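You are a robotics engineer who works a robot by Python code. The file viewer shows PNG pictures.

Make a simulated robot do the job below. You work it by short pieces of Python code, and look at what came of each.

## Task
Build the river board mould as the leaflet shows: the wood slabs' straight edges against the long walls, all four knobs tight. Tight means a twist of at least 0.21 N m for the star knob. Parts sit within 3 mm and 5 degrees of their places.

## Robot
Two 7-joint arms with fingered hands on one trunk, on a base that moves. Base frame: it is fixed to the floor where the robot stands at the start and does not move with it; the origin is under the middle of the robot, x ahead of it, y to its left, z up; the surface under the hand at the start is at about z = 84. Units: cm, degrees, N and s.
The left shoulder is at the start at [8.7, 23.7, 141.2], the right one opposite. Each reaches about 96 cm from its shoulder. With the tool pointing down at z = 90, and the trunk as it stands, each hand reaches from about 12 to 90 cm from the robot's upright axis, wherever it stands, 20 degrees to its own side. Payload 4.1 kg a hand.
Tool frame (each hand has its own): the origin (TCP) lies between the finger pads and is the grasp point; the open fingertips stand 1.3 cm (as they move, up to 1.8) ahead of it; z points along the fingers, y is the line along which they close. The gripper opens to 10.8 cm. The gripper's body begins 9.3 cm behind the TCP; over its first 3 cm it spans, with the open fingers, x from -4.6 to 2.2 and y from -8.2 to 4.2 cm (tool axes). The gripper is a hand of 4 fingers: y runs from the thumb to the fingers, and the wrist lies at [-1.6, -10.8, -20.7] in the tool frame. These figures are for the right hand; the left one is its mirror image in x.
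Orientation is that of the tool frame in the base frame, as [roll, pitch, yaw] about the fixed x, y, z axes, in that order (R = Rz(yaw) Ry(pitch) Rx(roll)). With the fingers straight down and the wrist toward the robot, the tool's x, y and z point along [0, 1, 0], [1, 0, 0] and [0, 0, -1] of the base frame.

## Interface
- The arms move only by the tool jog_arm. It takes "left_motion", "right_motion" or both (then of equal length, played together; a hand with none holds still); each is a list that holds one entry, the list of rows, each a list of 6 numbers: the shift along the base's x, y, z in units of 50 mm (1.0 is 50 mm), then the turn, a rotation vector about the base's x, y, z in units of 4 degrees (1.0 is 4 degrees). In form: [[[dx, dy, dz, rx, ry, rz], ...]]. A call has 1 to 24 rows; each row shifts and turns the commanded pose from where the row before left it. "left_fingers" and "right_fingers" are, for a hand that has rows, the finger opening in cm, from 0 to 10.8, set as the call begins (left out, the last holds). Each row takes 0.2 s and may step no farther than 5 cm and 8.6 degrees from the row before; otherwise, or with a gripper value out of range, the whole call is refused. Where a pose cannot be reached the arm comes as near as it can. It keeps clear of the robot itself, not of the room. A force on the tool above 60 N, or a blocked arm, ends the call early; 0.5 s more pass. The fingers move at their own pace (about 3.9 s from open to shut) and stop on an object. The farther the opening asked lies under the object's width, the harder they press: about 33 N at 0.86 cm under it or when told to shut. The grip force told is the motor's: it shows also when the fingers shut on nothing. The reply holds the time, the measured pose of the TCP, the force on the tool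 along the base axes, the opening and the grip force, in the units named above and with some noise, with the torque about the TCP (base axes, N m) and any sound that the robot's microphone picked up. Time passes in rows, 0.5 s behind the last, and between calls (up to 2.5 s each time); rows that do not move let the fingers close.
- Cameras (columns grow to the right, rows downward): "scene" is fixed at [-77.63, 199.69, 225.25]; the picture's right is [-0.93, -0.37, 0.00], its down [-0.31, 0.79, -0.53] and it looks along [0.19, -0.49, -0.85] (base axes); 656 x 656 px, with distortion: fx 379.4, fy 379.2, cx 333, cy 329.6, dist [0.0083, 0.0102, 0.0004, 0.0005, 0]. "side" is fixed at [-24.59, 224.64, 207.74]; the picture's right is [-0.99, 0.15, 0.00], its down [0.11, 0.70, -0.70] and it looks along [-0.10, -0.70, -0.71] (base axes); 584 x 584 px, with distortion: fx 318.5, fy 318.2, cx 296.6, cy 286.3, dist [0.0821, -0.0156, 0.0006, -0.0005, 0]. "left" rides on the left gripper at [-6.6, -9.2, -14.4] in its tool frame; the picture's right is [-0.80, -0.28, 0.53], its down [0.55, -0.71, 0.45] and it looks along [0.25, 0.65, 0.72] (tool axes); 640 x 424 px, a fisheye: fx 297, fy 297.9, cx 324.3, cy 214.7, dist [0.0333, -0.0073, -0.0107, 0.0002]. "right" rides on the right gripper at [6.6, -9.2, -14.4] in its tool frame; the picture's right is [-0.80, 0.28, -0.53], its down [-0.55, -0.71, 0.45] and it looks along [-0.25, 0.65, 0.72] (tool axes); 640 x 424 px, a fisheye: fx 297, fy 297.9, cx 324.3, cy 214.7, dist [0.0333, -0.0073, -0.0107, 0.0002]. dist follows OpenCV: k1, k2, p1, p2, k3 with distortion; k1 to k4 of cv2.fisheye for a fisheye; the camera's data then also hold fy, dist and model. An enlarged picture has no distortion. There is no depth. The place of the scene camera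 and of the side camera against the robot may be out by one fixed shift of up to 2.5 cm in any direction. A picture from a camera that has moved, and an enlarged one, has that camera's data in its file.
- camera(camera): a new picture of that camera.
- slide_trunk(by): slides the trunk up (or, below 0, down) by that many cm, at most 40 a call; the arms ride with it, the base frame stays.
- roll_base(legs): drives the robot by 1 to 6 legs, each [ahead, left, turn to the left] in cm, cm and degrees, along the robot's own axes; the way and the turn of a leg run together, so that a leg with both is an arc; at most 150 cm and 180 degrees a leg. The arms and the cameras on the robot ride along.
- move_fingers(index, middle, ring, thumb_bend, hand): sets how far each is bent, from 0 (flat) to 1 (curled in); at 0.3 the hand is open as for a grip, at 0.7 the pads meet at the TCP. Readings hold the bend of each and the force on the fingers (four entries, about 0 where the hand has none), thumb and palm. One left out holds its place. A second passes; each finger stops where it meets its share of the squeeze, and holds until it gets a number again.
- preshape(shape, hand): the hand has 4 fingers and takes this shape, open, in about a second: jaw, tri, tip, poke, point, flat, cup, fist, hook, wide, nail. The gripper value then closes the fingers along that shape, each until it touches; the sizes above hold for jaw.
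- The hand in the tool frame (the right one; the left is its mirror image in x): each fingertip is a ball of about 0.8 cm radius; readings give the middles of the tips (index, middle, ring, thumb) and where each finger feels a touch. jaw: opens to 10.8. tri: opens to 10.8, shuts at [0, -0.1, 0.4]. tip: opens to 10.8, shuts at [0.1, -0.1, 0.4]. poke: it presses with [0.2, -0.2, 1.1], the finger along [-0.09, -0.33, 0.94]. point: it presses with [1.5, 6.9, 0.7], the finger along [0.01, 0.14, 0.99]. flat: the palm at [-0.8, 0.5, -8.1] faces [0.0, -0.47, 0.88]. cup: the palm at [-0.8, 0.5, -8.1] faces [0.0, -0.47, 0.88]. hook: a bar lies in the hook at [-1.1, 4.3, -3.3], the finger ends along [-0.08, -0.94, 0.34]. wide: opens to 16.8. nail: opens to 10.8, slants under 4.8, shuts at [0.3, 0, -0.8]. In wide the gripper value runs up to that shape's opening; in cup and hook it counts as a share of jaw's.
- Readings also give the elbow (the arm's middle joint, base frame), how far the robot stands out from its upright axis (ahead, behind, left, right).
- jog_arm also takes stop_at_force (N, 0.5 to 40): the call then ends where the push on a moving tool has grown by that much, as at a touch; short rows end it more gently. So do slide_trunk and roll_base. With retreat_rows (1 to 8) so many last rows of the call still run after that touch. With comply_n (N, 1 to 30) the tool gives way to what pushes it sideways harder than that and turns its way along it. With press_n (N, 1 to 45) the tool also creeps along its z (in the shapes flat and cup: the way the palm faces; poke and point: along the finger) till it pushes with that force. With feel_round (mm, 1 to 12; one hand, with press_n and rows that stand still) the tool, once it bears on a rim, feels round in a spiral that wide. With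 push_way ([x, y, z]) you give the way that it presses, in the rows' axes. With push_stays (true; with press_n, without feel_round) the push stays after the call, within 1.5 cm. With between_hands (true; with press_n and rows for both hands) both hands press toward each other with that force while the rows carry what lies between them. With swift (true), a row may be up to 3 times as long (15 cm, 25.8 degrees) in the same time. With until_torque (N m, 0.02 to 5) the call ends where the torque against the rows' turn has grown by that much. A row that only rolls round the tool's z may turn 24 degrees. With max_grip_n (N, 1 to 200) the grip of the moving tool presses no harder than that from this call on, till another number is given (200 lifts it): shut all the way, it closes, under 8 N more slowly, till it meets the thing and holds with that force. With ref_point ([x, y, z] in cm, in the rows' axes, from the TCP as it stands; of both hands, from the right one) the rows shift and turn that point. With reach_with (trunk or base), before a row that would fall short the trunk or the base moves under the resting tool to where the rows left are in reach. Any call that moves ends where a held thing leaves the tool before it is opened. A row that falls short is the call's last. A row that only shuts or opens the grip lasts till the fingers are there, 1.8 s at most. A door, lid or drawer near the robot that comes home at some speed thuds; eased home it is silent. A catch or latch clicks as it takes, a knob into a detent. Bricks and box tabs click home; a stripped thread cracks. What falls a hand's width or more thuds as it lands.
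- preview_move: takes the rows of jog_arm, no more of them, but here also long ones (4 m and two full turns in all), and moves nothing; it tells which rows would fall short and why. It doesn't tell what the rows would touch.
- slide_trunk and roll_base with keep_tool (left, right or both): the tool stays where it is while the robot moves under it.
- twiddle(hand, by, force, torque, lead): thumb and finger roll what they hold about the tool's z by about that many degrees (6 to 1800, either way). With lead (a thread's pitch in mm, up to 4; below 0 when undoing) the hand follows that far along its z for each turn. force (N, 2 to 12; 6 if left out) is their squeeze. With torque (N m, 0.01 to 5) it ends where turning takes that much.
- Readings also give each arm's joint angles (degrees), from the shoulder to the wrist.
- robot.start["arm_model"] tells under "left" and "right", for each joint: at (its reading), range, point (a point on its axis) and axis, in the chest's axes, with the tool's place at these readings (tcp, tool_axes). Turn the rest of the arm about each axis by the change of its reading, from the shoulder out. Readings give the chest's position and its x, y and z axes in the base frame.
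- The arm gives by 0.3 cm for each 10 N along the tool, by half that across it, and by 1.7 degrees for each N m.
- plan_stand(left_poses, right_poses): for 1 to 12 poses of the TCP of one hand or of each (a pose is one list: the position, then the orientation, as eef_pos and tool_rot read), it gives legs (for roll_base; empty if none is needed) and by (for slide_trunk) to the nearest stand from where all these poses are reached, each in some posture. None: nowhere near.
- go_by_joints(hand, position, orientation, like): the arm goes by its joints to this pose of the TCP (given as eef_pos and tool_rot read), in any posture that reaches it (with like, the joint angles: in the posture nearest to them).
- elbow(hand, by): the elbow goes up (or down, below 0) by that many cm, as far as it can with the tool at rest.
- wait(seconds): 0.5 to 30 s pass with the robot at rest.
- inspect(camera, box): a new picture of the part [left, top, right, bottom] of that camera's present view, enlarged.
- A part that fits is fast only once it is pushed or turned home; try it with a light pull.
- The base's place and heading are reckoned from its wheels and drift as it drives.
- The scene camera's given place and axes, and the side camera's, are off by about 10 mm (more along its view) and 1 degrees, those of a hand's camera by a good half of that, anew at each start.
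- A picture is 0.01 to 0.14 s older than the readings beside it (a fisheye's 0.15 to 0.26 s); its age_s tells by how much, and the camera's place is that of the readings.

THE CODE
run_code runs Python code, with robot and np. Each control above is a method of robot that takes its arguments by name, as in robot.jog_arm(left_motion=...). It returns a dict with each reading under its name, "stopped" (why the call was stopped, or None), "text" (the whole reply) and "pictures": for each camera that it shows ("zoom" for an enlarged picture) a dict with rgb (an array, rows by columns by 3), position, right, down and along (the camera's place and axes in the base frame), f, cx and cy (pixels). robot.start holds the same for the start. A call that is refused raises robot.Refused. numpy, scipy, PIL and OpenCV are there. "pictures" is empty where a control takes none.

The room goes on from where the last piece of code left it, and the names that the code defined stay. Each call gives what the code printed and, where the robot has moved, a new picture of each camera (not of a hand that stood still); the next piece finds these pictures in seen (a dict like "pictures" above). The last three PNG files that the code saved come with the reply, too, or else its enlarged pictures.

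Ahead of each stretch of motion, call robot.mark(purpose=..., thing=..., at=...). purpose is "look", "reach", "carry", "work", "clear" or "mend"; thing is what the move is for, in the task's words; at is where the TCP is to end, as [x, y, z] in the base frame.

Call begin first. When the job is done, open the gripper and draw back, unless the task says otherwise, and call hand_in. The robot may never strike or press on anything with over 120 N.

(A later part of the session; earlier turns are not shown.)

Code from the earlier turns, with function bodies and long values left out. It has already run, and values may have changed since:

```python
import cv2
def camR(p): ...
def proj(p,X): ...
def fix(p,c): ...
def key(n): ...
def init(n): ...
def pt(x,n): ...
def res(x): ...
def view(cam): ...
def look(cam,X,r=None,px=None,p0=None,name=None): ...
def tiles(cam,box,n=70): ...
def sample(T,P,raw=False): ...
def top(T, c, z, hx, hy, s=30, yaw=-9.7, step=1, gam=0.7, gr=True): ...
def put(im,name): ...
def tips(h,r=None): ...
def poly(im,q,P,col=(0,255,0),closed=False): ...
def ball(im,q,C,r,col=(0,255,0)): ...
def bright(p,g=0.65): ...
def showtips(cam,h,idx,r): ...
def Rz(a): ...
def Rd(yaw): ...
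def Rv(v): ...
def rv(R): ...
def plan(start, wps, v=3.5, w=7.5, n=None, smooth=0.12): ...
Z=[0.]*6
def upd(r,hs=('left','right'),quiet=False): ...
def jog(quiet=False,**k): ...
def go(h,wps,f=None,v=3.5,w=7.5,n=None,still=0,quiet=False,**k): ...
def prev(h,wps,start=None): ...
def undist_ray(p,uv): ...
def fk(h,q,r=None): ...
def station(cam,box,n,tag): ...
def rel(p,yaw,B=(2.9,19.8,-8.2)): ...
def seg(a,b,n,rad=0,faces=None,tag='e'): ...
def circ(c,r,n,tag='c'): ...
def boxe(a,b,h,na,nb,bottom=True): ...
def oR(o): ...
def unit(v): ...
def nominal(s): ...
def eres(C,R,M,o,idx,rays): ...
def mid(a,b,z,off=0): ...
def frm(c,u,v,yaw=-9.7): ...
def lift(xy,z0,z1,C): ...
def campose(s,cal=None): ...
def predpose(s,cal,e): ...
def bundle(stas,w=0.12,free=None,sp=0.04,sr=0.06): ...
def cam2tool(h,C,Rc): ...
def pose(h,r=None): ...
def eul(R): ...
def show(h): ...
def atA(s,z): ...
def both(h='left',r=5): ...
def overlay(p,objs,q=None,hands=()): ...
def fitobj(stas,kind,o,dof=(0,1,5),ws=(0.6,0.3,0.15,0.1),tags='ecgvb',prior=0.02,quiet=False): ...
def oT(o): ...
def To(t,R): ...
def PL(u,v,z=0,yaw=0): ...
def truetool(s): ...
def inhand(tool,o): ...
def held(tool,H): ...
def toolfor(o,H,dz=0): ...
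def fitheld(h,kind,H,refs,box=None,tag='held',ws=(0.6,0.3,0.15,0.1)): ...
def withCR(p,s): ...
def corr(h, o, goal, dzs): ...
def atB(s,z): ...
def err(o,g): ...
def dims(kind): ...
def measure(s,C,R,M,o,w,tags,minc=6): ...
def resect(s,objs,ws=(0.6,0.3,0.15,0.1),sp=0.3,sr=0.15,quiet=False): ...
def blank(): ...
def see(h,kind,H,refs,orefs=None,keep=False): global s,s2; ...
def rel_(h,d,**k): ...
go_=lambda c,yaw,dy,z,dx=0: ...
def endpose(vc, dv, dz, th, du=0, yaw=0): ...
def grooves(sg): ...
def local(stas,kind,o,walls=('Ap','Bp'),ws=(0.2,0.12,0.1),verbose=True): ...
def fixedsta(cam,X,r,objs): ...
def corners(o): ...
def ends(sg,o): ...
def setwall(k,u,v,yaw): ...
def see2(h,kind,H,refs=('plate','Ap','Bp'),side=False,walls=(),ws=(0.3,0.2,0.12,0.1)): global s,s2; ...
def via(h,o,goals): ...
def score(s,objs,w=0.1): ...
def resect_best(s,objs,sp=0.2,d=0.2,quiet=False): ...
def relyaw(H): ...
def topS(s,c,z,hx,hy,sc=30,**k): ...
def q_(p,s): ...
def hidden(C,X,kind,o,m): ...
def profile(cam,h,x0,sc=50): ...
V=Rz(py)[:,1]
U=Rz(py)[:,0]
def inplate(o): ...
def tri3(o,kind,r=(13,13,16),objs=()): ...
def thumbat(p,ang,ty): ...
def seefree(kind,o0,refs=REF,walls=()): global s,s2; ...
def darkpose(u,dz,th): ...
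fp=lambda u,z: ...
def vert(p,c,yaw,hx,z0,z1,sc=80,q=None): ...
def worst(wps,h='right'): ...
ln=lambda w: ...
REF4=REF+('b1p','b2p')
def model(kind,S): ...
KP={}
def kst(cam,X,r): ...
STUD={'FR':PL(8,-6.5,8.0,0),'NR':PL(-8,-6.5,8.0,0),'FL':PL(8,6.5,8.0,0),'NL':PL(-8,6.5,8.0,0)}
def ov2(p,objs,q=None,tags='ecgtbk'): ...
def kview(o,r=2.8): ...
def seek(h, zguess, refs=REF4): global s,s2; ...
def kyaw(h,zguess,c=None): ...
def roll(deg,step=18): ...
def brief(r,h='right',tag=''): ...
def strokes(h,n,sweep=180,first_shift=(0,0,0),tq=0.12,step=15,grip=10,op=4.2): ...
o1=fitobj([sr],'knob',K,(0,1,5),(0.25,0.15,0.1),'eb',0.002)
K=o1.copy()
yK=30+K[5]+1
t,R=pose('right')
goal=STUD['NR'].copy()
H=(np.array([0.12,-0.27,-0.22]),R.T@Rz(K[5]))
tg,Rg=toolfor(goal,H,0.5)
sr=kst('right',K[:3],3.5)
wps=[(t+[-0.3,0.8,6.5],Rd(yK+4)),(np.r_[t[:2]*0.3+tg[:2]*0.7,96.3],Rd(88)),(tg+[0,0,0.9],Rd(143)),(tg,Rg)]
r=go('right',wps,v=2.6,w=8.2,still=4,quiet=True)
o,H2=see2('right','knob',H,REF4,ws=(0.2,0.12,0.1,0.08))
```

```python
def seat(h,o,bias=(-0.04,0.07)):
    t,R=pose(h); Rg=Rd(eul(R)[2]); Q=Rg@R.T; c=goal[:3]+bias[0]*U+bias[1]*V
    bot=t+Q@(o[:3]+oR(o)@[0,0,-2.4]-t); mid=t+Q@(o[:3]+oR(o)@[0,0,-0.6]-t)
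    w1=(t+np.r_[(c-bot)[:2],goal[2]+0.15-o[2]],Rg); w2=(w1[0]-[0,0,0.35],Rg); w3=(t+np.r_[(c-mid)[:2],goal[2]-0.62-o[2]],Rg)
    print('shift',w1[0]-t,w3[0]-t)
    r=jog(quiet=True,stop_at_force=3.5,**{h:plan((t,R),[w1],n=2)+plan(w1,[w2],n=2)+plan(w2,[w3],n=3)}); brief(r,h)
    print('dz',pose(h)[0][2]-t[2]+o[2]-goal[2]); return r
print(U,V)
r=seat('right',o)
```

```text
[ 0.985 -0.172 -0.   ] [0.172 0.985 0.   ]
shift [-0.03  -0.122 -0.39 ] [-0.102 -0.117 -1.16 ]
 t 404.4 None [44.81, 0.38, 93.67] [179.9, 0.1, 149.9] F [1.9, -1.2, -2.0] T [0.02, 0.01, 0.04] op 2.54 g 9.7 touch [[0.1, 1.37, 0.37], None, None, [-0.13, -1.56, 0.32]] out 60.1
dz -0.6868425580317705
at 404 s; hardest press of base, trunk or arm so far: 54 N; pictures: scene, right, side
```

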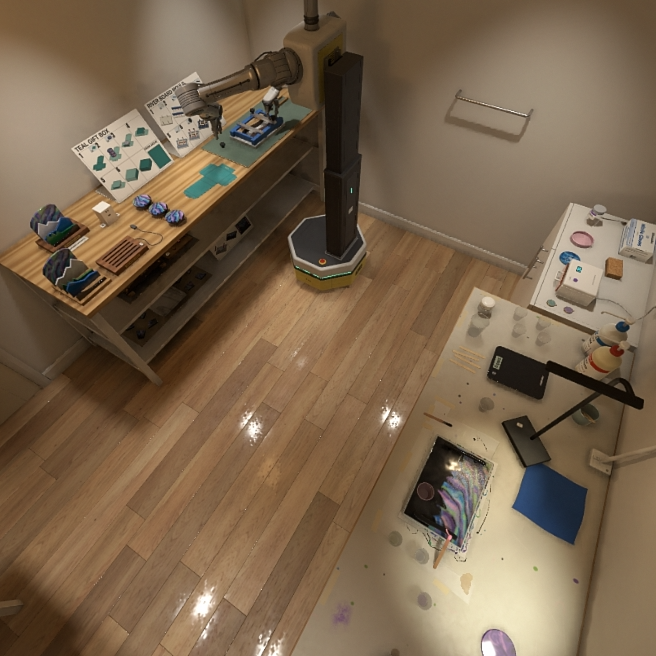

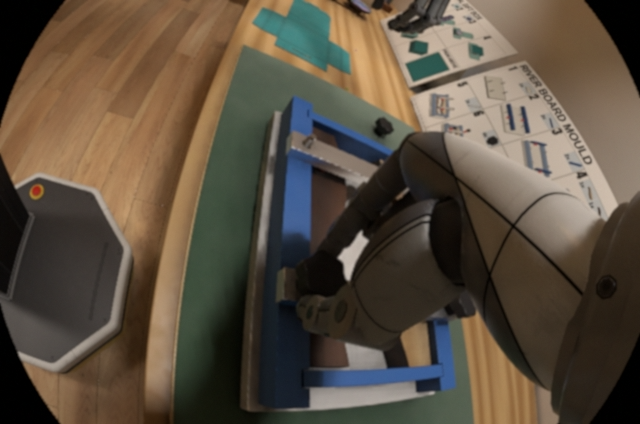

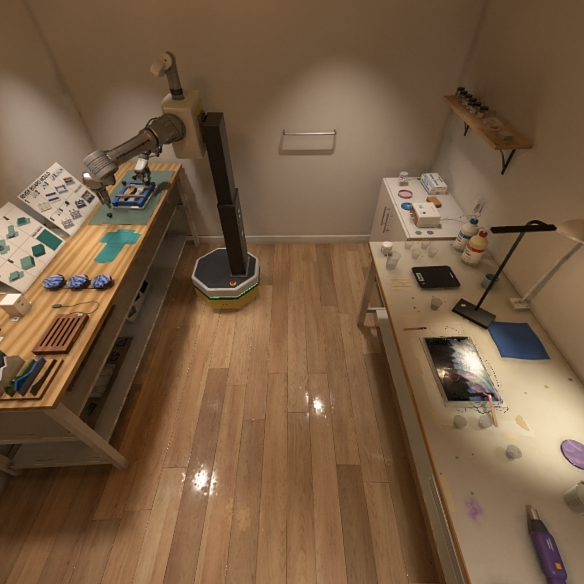

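```python
t,R=pose('right')
robot.mark(purpose='work',thing='second star knob',at=[float(t[0]),float(t[1]),float(t[2]-0.55)])
r=jog(quiet=True,right=[[-0.002,-0.016,0,0,0,-1.0]]+roll(-126,12),press_n=2,until_torque=0.15); brief(r); print(r['right_joint angles'],r['right_elbow'],pose('right')[0]-t)
if not r['stopped']: r=strokes('right',2)
print(r['right_joint angles'],r['right_elbow'],pose('right')[0]-t)
sl=kst('left',goal[:3]+[0,0,-2],3); put(ov2(sl['T'][0],[],None),'a.png')
sr=kst('right',goal[:3]+[0,0,-2],3); put(ov2(sr['T'][0],[],None),'b.png')
```

```text
t 407.5 None [44.64, 0.46, 93.54] [180.0, 0.4, 20.2] F [-0.3, -1.0, 1.6] T [-0.03, 0.05, 0.01] op 2.56 g 10.0 touch [[0.05, 1.56, 0.43], None, None, [-0.06, -1.55, 0.37]] out 31.0
[5.6, 2.2, -43.1, 107.1, -34.0, -116.4, 92.0] [11.83, -4.98, 102.41] [-0.079 -0.147 -0.183]
0 t 415.5 None [44.7, 0.48, 93.23] [180.0, 0.1, 20.1] F [0.2, -1.9, 0.3] T [-0.07, -0.05, 0.05] op 2.47 g 10.1 touch [[-0.04, 1.38, 0.39], None, None, [-0.06, -1.58, 0.34]] out 31.0
1 t 423.8 None [44.61, 0.34, 93.31] [-179.7, 0.1, 20.3] F [2.5, -1.0, 0.4] T [0.01, 0.04, 0.04] op 2.21 g 9.9 touch [[-0.01, 1.35, 0.41], None, None, [-0.06, -1.51, 0.33]] out 31.0
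[4.8, 2.1, -42.7, 107.1, -34.3, -115.1, 91.9] [11.18, -4.6, 102.6] [ 0.142 -0.285 -0.612]
at 424 s; hardest press of base, trunk or arm so far: 54 N; pictures: scene, right, side, a.png, b.png
```

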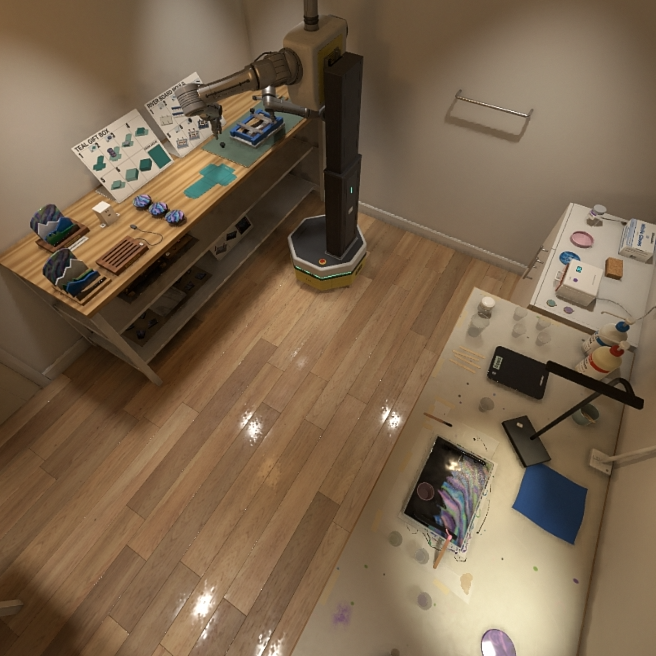

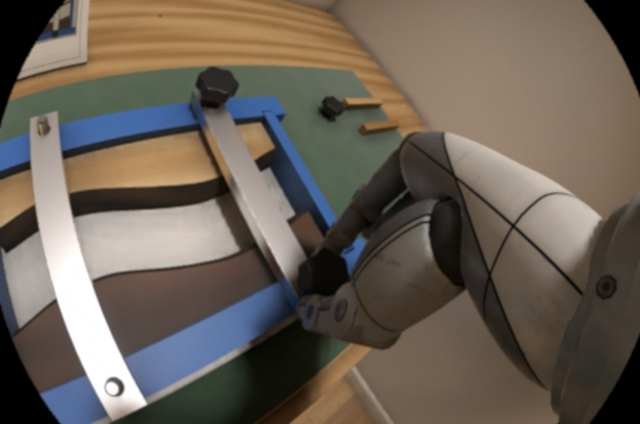

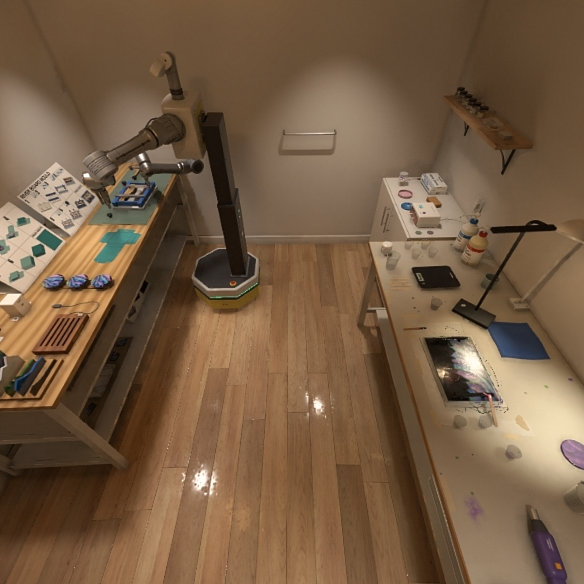

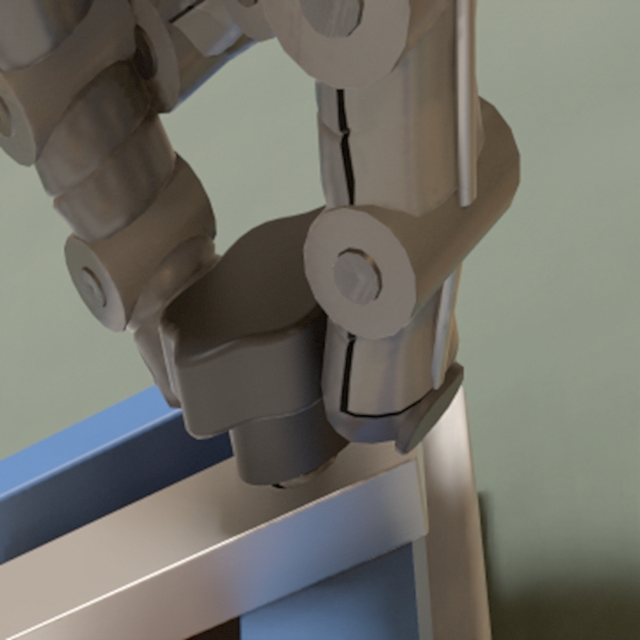

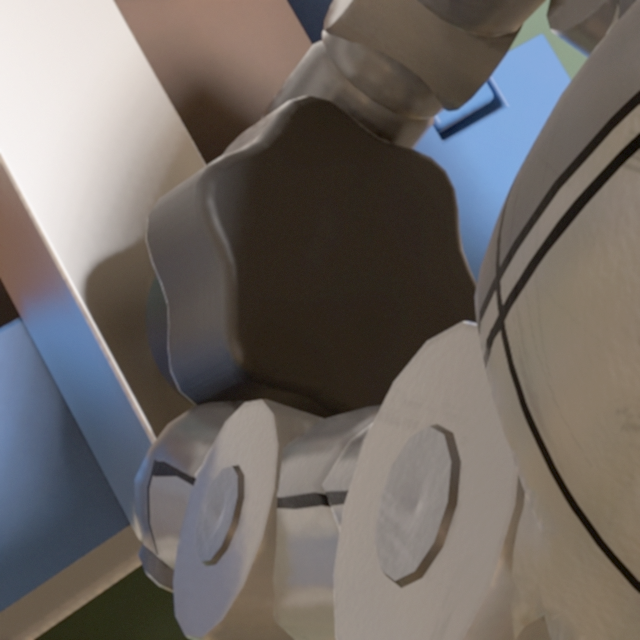

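```python
o,H2=see2('right','knob',inhand(pose('right'),np.r_[goal[:2],goal[2]-0.85,0,0,20-90+4]),REF4,ws=(0.25,0.15,0.1,0.08)); print(H2[0]); kview(o)
def strokes(h,n,sweep=180,first_shift=(0,0,0),tq=0.12,step=15,grip=10,op=4.2,less=0):
    sh=np.array(first_shift,float)
    for i in range(n):
        d=(sh+[0,0,-0.125*sweep/360])/5; sh=sh*0
        r=jog(quiet=True,**{h:[Z]+roll(sweep-6,22)+[[*map(float,d),0,0,1.5]],h+'_fingers':op})
        if r['stopped'] or r['stands out'][3]>62: brief(r,h,'BACK'); return r
        r=jog(quiet=True,max_grip_n=grip,until_torque=tq,**{h:[Z]+roll(-sweep+less,step),h+'_fingers':0}); brief(r,h,i); less=0
        if r['stopped'] or np.linalg.norm(r[h+'_contact_force'])>9: return r
    return r
if o[2]-goal[2]<-0.76:
    r=strokes('right',5,first_shift=(0.02,-0.02,float(np.clip(-H2[0][2]-0.27,-0.1,0.25))),less=10)
    print(r['right_joint angles'],r['hardest press of base, trunk or arm so far'] if 'hardest press of base, trunk or arm so far' in r else '')
```

```text
local [  0.054   0.152  -0.823  -3.54   -1.124 179.825] sd [0.012 0.059 0.033 0.341 0.41  0.881] n [(8, 6), (86, 64)]
[-0.065 -0.287 -0.696]
0 t 431.8 None [44.64, 0.48, 93.43] [179.9, 0.2, 30.2] F [-0.2, 1.9, -0.6] T [0.02, 0.0, 0.03] op 2.46 g 9.8 touch [[-0.04, 1.47, 0.44], None, None, [0.03, -1.5, 0.25]] out 33.3
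1 t 440.8 None [44.72, 0.56, 93.48] [179.9, 0.2, 30.2] F [-3.1, 1.1, -1.1] T [0.03, 0.01, 0.01] op 2.54 g 9.7 touch [[0.01, 1.51, 0.34], None, None, [-0.01, -1.47, 0.41]] out 34.3
2 t 449.4 None [44.63, 0.46, 93.34] [-180.0, 0.2, 30.2] F [0.9, 1.1, -0.4] T [0.0, -0.06, 0.01] op 2.53 g 9.7 touch [[0.08, 1.6, 0.42], None, None, [-0.05, -1.53, 0.32]] out 35.1
3 t 457.2 None [44.71, 0.52, 93.23] [179.9, 0.3, 30.1] F [1.0, -1.0, 0.6] T [0.0, -0.01, 0.02] op 2.42 g 10.3 touch [[0.02, 1.47, 0.37], None, None, [-0.02, -1.46, 0.38]] out 35.1
4 t 465.8 None [44.63, 0.49, 93.32] [179.9, 0.5, 30.2] F [-2.2, 0.7, 0.0] T [0.02, -0.02, 0.02] op 2.54 g 9.6 touch [[-0.02, 1.51, 0.39], None, None, [0.0, -1.48, 0.27]] out 34.8
[7.0, 9.1, -48.5, 111.0, -27.9, -114.0, 90.9] 54 N
at 466 s; hardest press of base, trunk or arm so far: 54 N; pictures: scene, right, side, a.png, b.png
```

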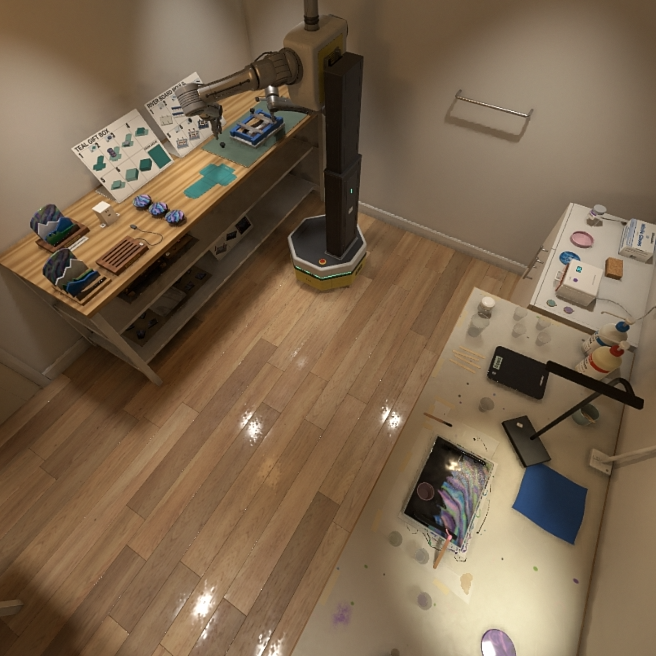

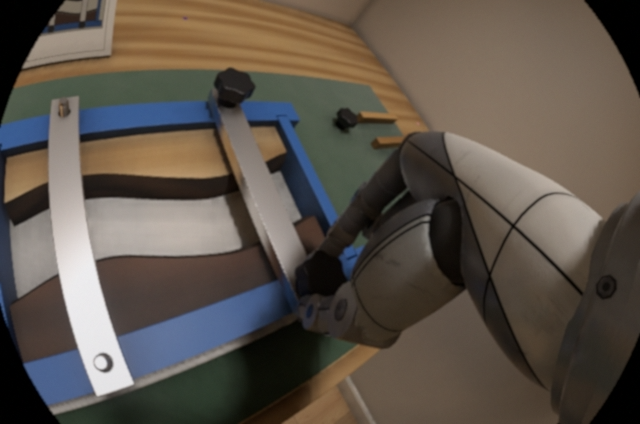

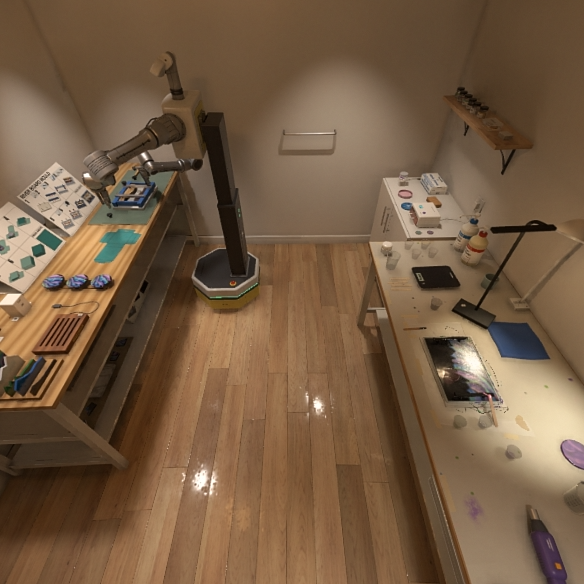

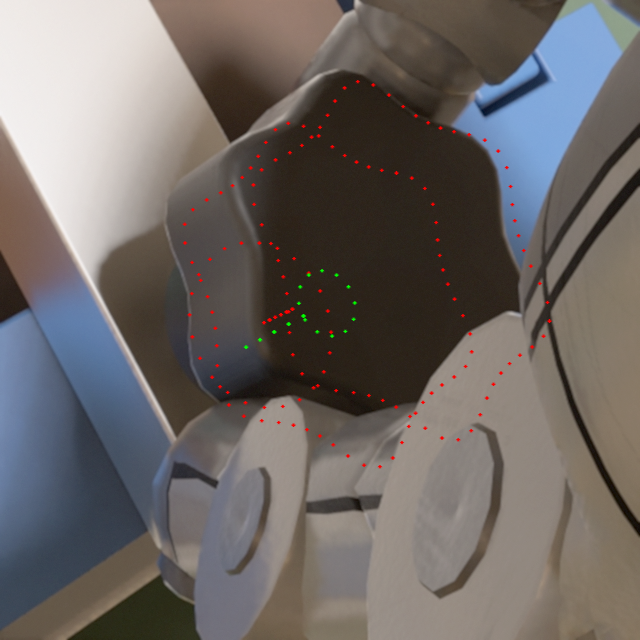

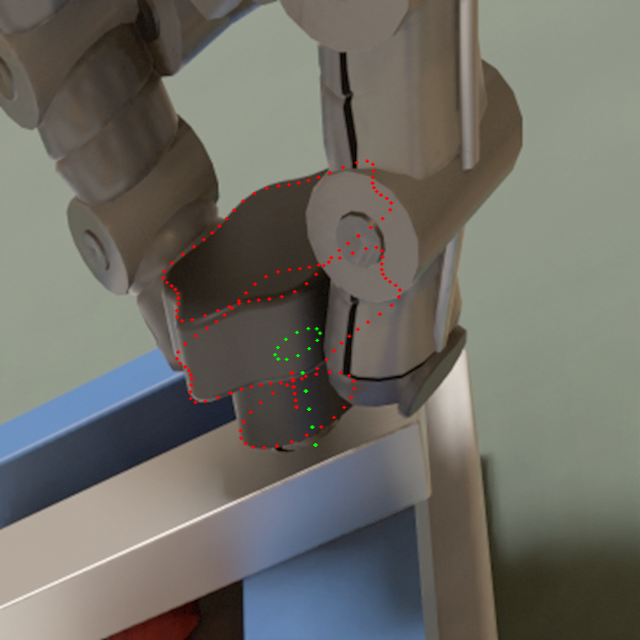

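```python
r=strokes('right',1,step=10)
def tighten(h,maxdeg=34,tq=0.31):
    r=jog(quiet=True,max_grip_n=22,until_torque=tq,**{h:[Z]+[[0,0,0,0,0,-0.5]]*int(min(23,maxdeg/2)),h+'_fingers':0}); brief(r,h,'tight')
    print([l for l in r['text'].split('\n') if not l.startswith(('left_','right_','chest','trunk','robot'))]); return r
sl=kst('left',goal[:3]+[0,0,-2],3); put(ov2(sl['T'][0],[],None),'a.png')
if r['stopped'] and 'torque' in r['stopped']:
    r=tighten('right',min(40,r['right_tool_rot'][2]-18))
sr=kst('right',goal[:3]+[0,0,-2],3); put(ov2(sr['T'][0],[],None),'b.png')
```

```text
0 t 474.4 stopped in row 16 (right hand): the torque grew by the amount asked; the commanded pose is now the measured one [44.63, 0.37, 93.25] [179.9, -0.2, 74.0] F [-0.1, 0.4, -0.5] T [-0.01, -0.02, 0.09] op 2.47 g 10.4 touch [[0.04, 1.38, 0.41], None, None, [0.01, -1.65, 0.28]] out 47.8
tight t 481.8 stopped in row 17 (right hand): the torque grew by the amount asked; the commanded pose is now the measured one [44.58, 0.33, 93.24] [179.9, 0.1, 44.8] F [-1.6, -2.8, 0.0] T [-0.01, -0.01, 0.3] op 2.28 g 22.4 touch [[-0.04, 1.57, 0.45], None, None, [-0.08, -1.6, 0.27]] out 39.3
['t: 481.8', "right joints allow a turn about the tool's z of: [30.0, -360.0]", 'stands out: [60.5, 28.9, 64.2, 39.3]', 'hardest press of base, trunk or arm so far: 54 N', 'stops so far: 1', 'stopped in row 17 (right hand): the torque grew by the amount asked; the commanded pose is now the measured one']
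at 482 s; hardest press of base, trunk or arm so far: 54 N; pictures: scene, right, side, a.png, b.png
```

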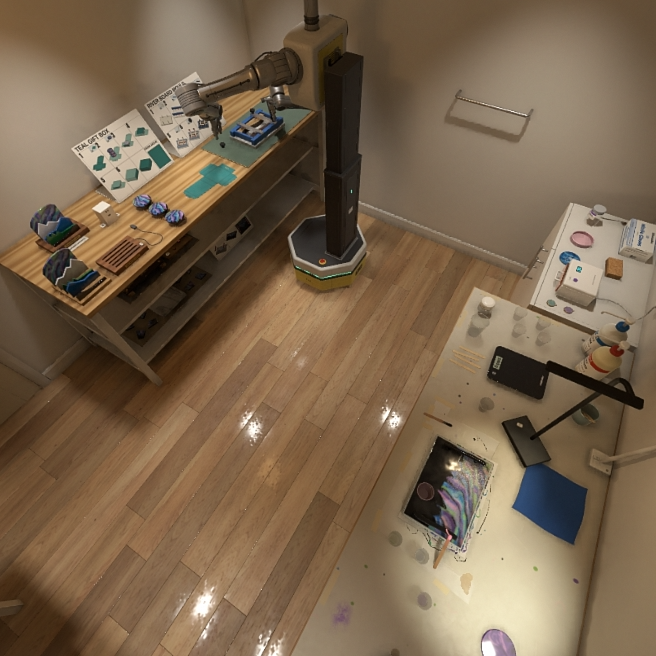

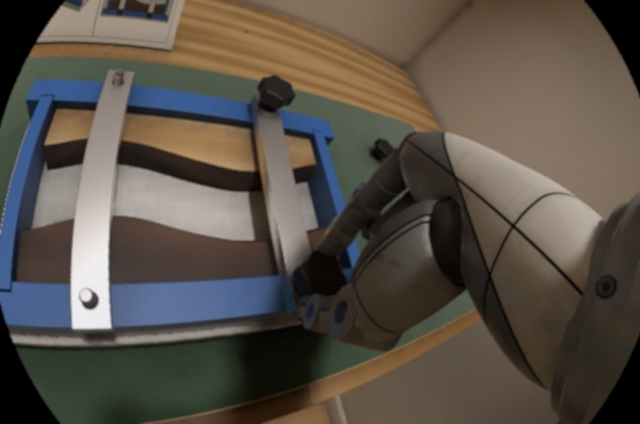

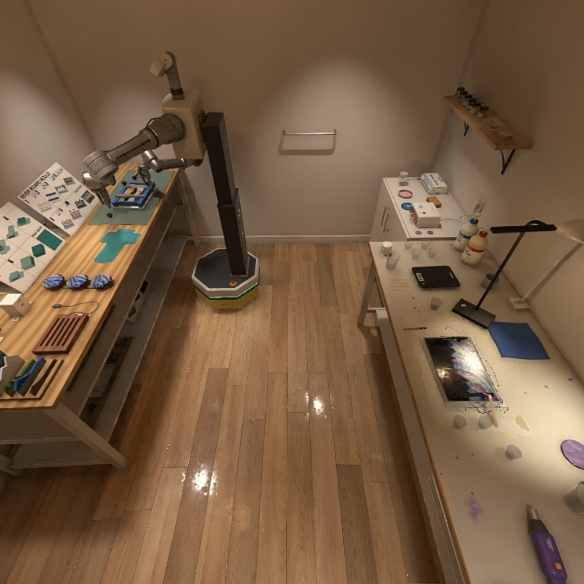

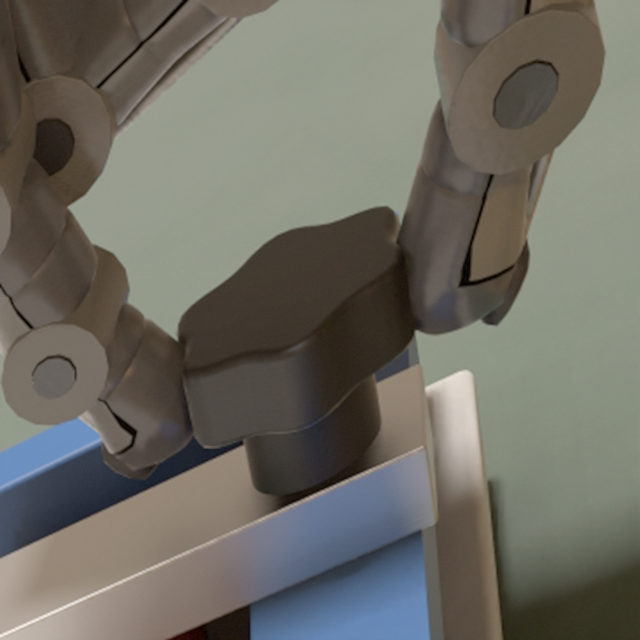

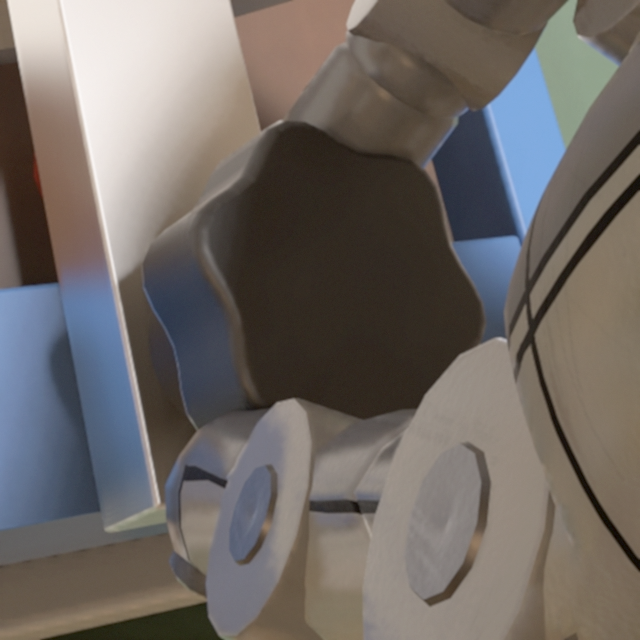

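```python
K=KP['K3']; t,R=pose('right')
for yK in (24,84):
    wps=[(t+[0,0,3.2],R),go_(K+[-1.5,2,0,0,0,0],yK,0.1,94),go_(K,yK,0.1,89.8),go_(K,yK,0.1,86.7)]
    print(worst(wps)[0]); prev('right',wps)
p=look('left',[58,-25,86],9); im=bright(p); q=fix(p,'left')
for x in range(52,66,2):
    for y in range(-32,-20,2):
        uv=proj(q,np.array([x,y,86.1]))[0]; cv2.circle(im,tuple(int(a) for a in uv),2,(255,0,0),-1)
        if x==64: cv2.putText(im,str(y),(int(uv[0])-35,int(uv[1])),0,0.4,(255,255,0))
        if y==-32: cv2.putText(im,str(x),(int(uv[0]),int(uv[1])-8),0,0.4,(255,255,0))
put(im,'a.png')
```

```text
[49.3 50.2 51.8 53.2 54.3 55.1 55.7 56.  55.9 55.3 54.4 53.8]
every row is in reach
right fingertips at the last pose, as now bent (base frame): [[60.2, -24.7, 86.3], [58.3, -23.0, 93.1], [56.6, -23.6, 93.8], [58.4, -21.1, 86.4]]
[49.3 50.7 53.7 56.3 58.5 60.1 61.4 62.2 62.5 61.7 60.8 60.2]
every row is in reach
right fingertips at the last pose, as now bent (base frame): [[61.3, -23.0, 86.3], [59.0, -23.8, 93.1], [58.6, -25.5, 93.8], [57.3, -22.7, 86.4]]
at 482 s; hardest press of base, trunk or arm so far: 54 N; pictures: scene, side, a.png
```

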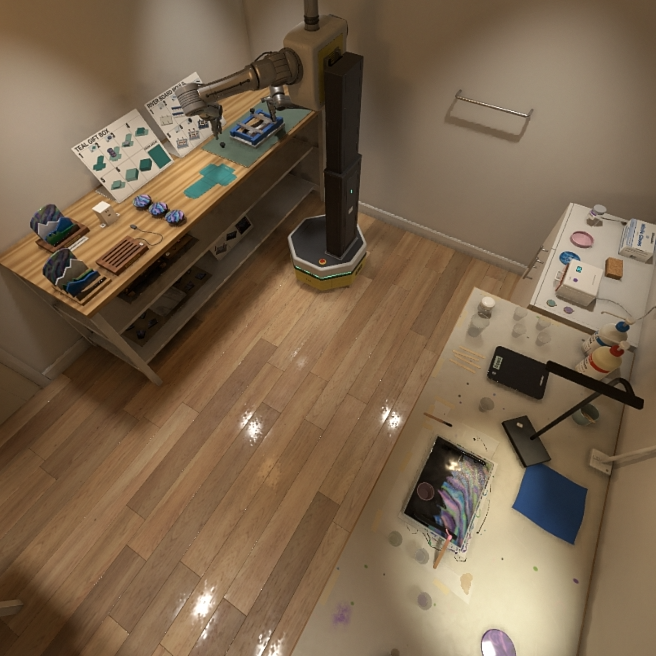

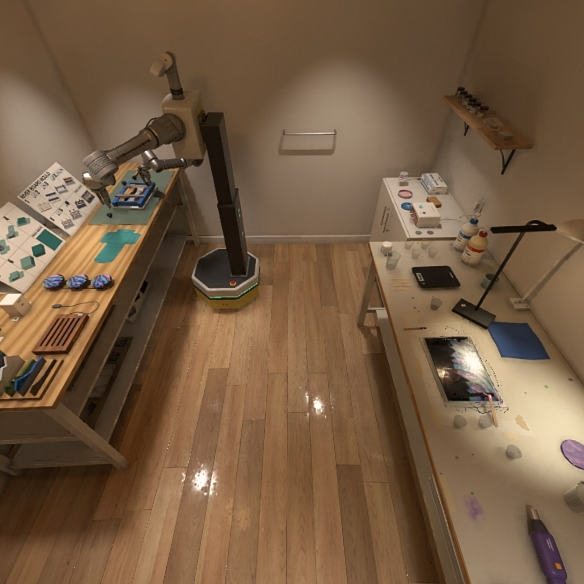

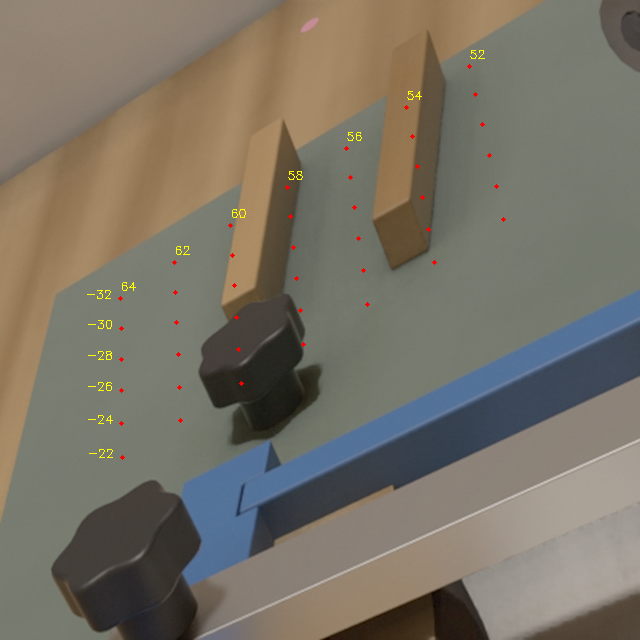

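```python
K=KP['K3']; t,R=pose('right'); yK=84.5
wps=[(t+[0,0,3.2],R),go_(K+[-0.8,4,0,0,0,0],yK-10,0.1,93.3),go_(K,yK,0.15,89.6,dx=-0.1)]
print(worst(wps)[0])
assert worst(wps)[0].max()<62
robot.mark(purpose='clear',thing='second star knob',at=[float(t[0]),float(t[1]),float(t[2]+3)])
r=jog(right=[Z],right_fingers=3.9,quiet=True); brief(r)
robot.mark(purpose='reach',thing='third star knob',at=[float(K[0]),float(K[1]),86.7])
r=go('right',wps,v=3.0,still=3,quiet=True); brief(r)
sr=kst('right',K[:3],3.5)
o1=fitobj([sr],'knob',K,(0,1,5),(0.25,0.15,0.1),'eb',0.002)
put(overlay(sr['T'][0],[('knob',o1)]),'a.png')
```

```text
[49.3 50.6 53.1 55.4 57.3 58.7 59.8 60.5 61.  61.2 61.2]
 t 483.2 None [44.55, 0.33, 93.29] [179.9, 0.1, 44.4] F [-0.1, 0.1, -0.3] T [0.01, -0.05, 0.01] op 4.02 g 0.1 touch None out 39.2
 t 487.4 None [59.35, -23.02, 89.62] [-180.0, -0.1, 84.4] F [-0.1, -0.2, 0.0] T [0.02, 0.0, 0.0] op 4.01 g 0.1 touch None out 57.5
knob [ 59.181 -22.629  86.92    0.      0.     -6.257] n 62 in 45 sd [0.006 0.007 0.535]
at 487 s; hardest press of base, trunk or arm so far: 54 N; pictures: scene, right, side, a.png
```

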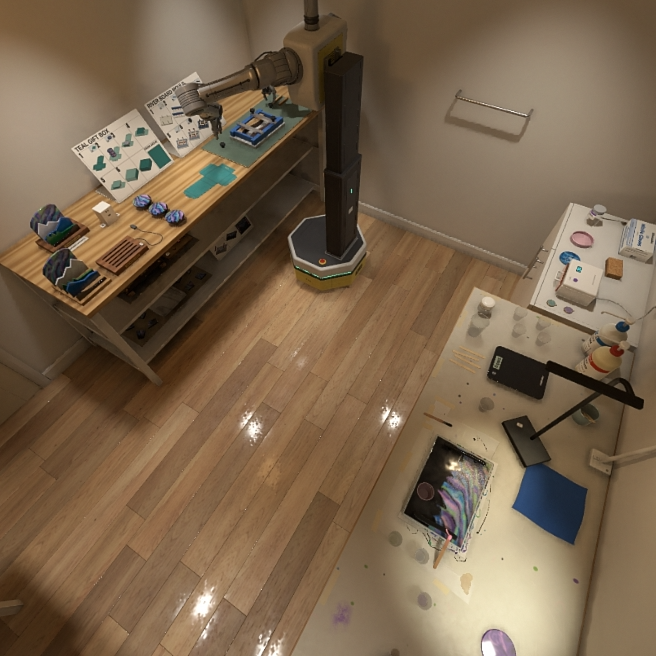

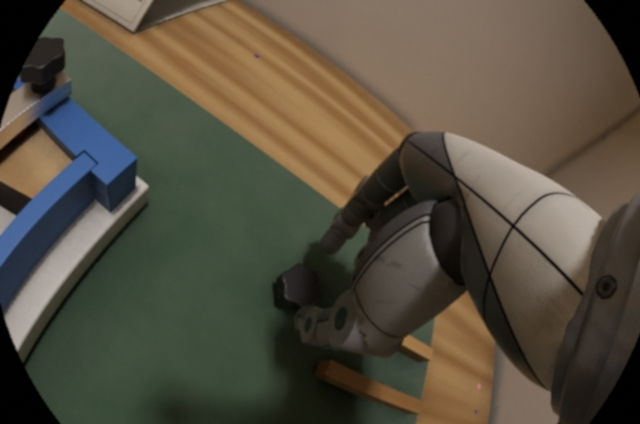

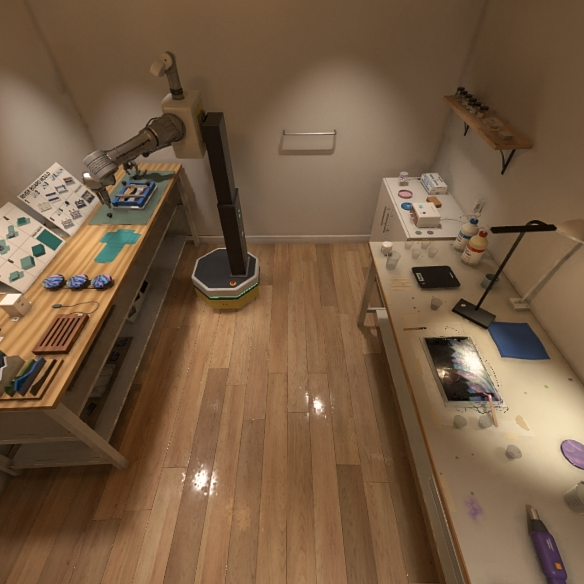

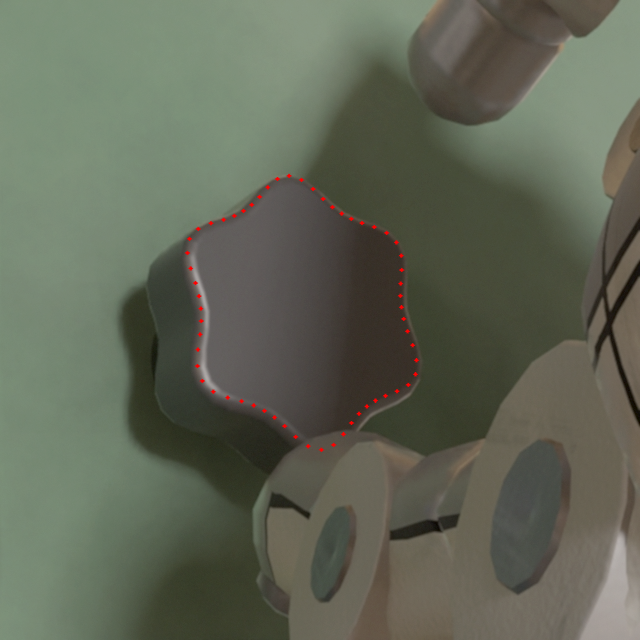

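```python
K=o1.copy(); yK=90+K[5]+1
r=go('right',[go_(K,yK,0.2,86.7,dx=-0.12)],v=1.2,quiet=True); brief(r)
r=jog(right=[Z],right_fingers=0,max_grip_n=10,quiet=True); brief(r)
t,R=pose('right'); H=(np.array([0.14,-0.22,-0.25]),R.T@Rz(K[5]))
for k in('NL','FL'):
    c=np.r_[STUD[k][:2],93.5]; print(k)
    prev('right',[(t+[0,0,10],R),(c+[0,0,3],Rd(160))]+[(c,Rd(y)) for y in (160,120,90,70,60,50,40,30,20,10,60,120,180,200,220,240,260)])
for k in('NL','FL'):
    c=np.r_[STUD[k][:2],93.5]; print('left',k)
    prev('left',[(np.r_[KP['K1'][:2],86.7],Rd(30)),(c+[0,0,3],Rd(90))]+[(c,Rd(y)) for y in (90,120,130,140,150,160,170,120,60,0,-20,-40,-60,-80)])
sr=kst('right',K[:3],3.5);put(overlay(sr['T'][0],[('knob',held((t,R),H))]),'a.png')
```

```text
t 488.6 None [59.29, -22.8, 86.8] [-179.8, -0.3, 84.8] F [0.5, 0.2, 0.1] T [0.01, -0.01, 0.0] op 4.01 g 0.1 touch None out 56.4
 t 490.1 None [59.3, -22.84, 86.8] [-179.9, -0.3, 84.8] F [-0.2, 0.5, -0.7] T [0.0, 0.01, -0.03] op 2.53 g 9.7 touch [[-0.01, 1.42, 0.39], None, None, [-0.03, -1.63, 0.34]] out 56.4
NL
right hand would fall short: row 12 (row 12: joint 6, 7 at its end (1 is at the shoulder); short by 0.2 cm and 10.0 degrees; another posture of the arm reaches the last pose; with reach_with the robot looks for a place from which the rows are in reach)
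right fingertips at the last pose, as now bent (base frame): [[44.9, 13.4, 93.2], [47.2, 13.9, 99.3], [47.8, 15.6, 100.2], [48.9, 12.8, 93.3]]
FL
every row is in reach
right fingertips at the last pose, as now bent (base frame): [[60.7, 10.7, 93.2], [63.0, 11.2, 99.3], [63.6, 12.9, 100.2], [64.6, 10.1, 93.3]]
left NL
left hand would fall short: row 7, 8, 9, 10 (row 7: joint 6, 7 at its end (1 is at the shoulder); short by 0.2 cm and 6.0 degrees; another posture of the arm reaches the last pose; with reach_with the robot looks for a place from which the rows are in reach)
left fingertips at the last pose, as now bent (base frame): [[44.1, 13.9, 93.0], [44.4, 12.1, 93.0], [44.7, 10.3, 93.4], [49.5, 13.7, 93.1]]
left FL
every row is in reach
left fingertips at the last pose, as now bent (base frame): [[59.9, 11.1, 93.0], [60.2, 9.4, 93.0], [60.5, 7.6, 93.4], [65.3, 11.0, 93.1]]
at 490 s; hardest press of base, trunk or arm so far: 54 N; pictures: scene, right, side, a.png
```

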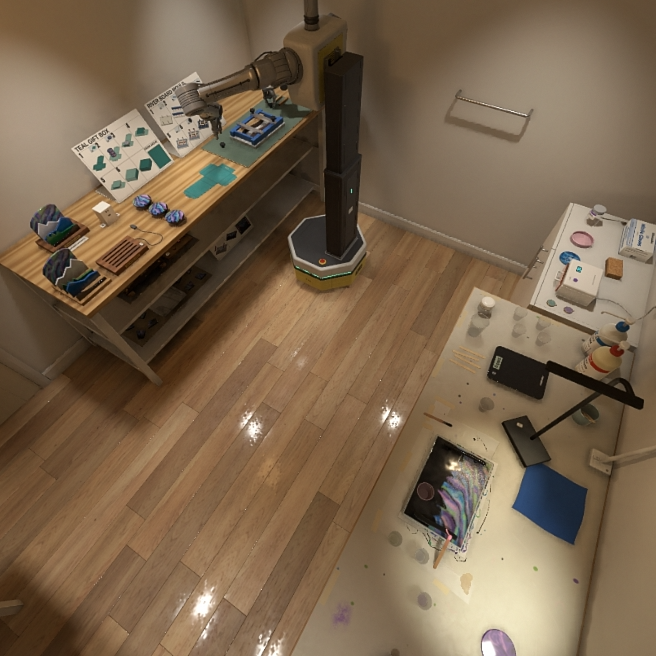

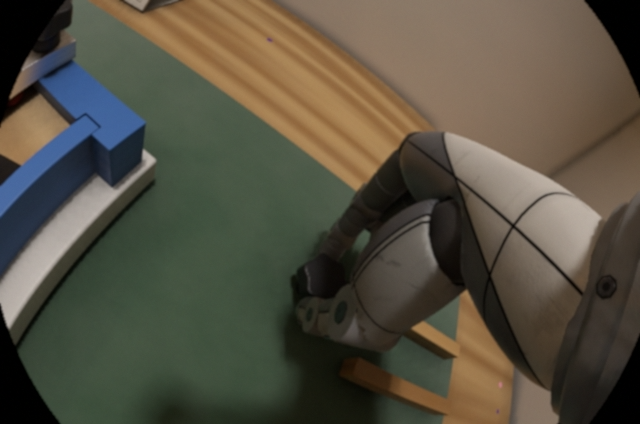

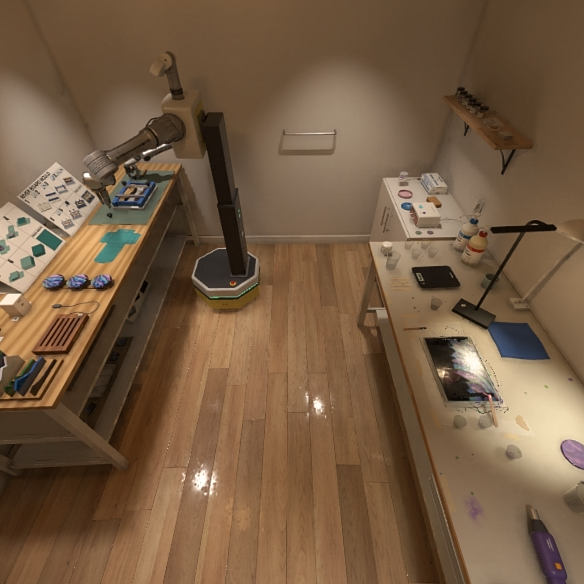

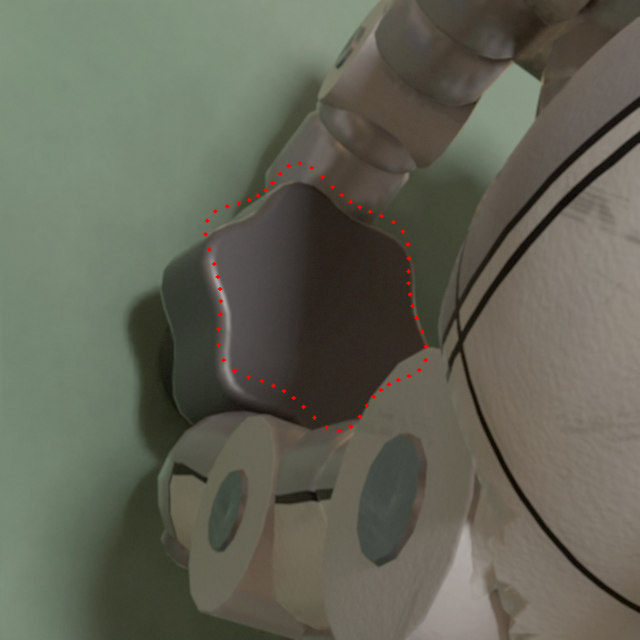

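```python
goal=STUD['NL'].copy(); H=(np.array([0.14,-0.28,-0.15]),H[1]); goal[5]=K[5]+162-yK
tg,Rg=toolfor(goal,H,0.5)
wps=[(t+[-0.2,1.5,7.5],Rd(yK)),(np.r_[t[:2]*0.5+tg[:2]*0.5,97.6],Rd(118)),(tg+[0.1,-0.3,1.2],Rd(157)),(tg,Rg)]
print(worst(wps)[0]); assert worst(wps)[0].max()<62.3
robot.mark(purpose='carry',thing='third star knob',at=[float(k) for k in toolfor(goal,H,-0.65)[0]])
r=go('right',wps,v=3.4,w=8.0,still=4,quiet=True); brief(r)
o,H2=see2('right','knob',H,REF4,ws=(0.2,0.12,0.1,0.08))
print(o,H2[0],eul(H2[1])); kview(o)
```

```text
[61.3 62.  62.6 62.7 62.6 62.3 61.8 61.1 60.1 58.8 57.2 55.4 53.4 51.8 51.2]
Traceback (most recent call last):
  File "code108", line 4, in <module>
    print(worst(wps)[0]); assert worst(wps)[0].max()<62.3
                                 ^^^^^^^^^^^^^^^^^^^^^^^^
AssertionError
at 490 s; hardest press of base, trunk or arm so far: 54 N; pictures: none, as the robot has not moved
```

```python
wps=[(t+[0,0.5,2],Rd(yK)),(t+[-0.8,9,9],Rd(yK+6)),(np.r_[t[:2]*0.42+tg[:2]*0.58,97.6],Rd(120)),(tg+[0.1,-0.3,1.2],Rd(157)),(tg,Rg)]
print(worst(wps)[0]); assert worst(wps)[0].max()<62.3
robot.mark(purpose='carry',thing='third star knob',at=[float(k) for k in toolfor(goal,H,-0.65)[0]])
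r=go('right',wps,v=3.4,w=8.0,still=4,quiet=True); brief(r)
o,H2=see2('right','knob',H,REF4,ws=(0.2,0.12,0.1,0.08))
print(o,H2[0],eul(H2[1])); kview(o)
```

```text
[61.2 61.4 61.4 61.2 61.1 61.  60.7 60.3 59.5 58.3 56.8 55.1 53.2 51.8 51.2]
 t 495.1 None [46.94, 13.4, 95.05] [-179.9, 0.0, 161.8] F [0.2, 0.3, 0.3] T [0.01, 0.02, -0.02] op 2.41 g 9.4 touch [[0.0, 1.47, 0.43], None, None, [-0.2, -1.66, 0.35]] out 49.4
local [ 0.116 -0.14   0.39   0.587  0.439 -0.5  ] sd [0.011 0.022 0.017 0.354 0.593 0.894] n [(25, 17), (74, 57)]
[46.836 13.151 95.022  0.528 -0.508 70.497] [-0.001 -0.342 -0.045] [-179.44     0.607   91.562]
at 495 s; hardest press of base, trunk or arm so far: 54 N; pictures: scene, right, side, a.png, b.png
```

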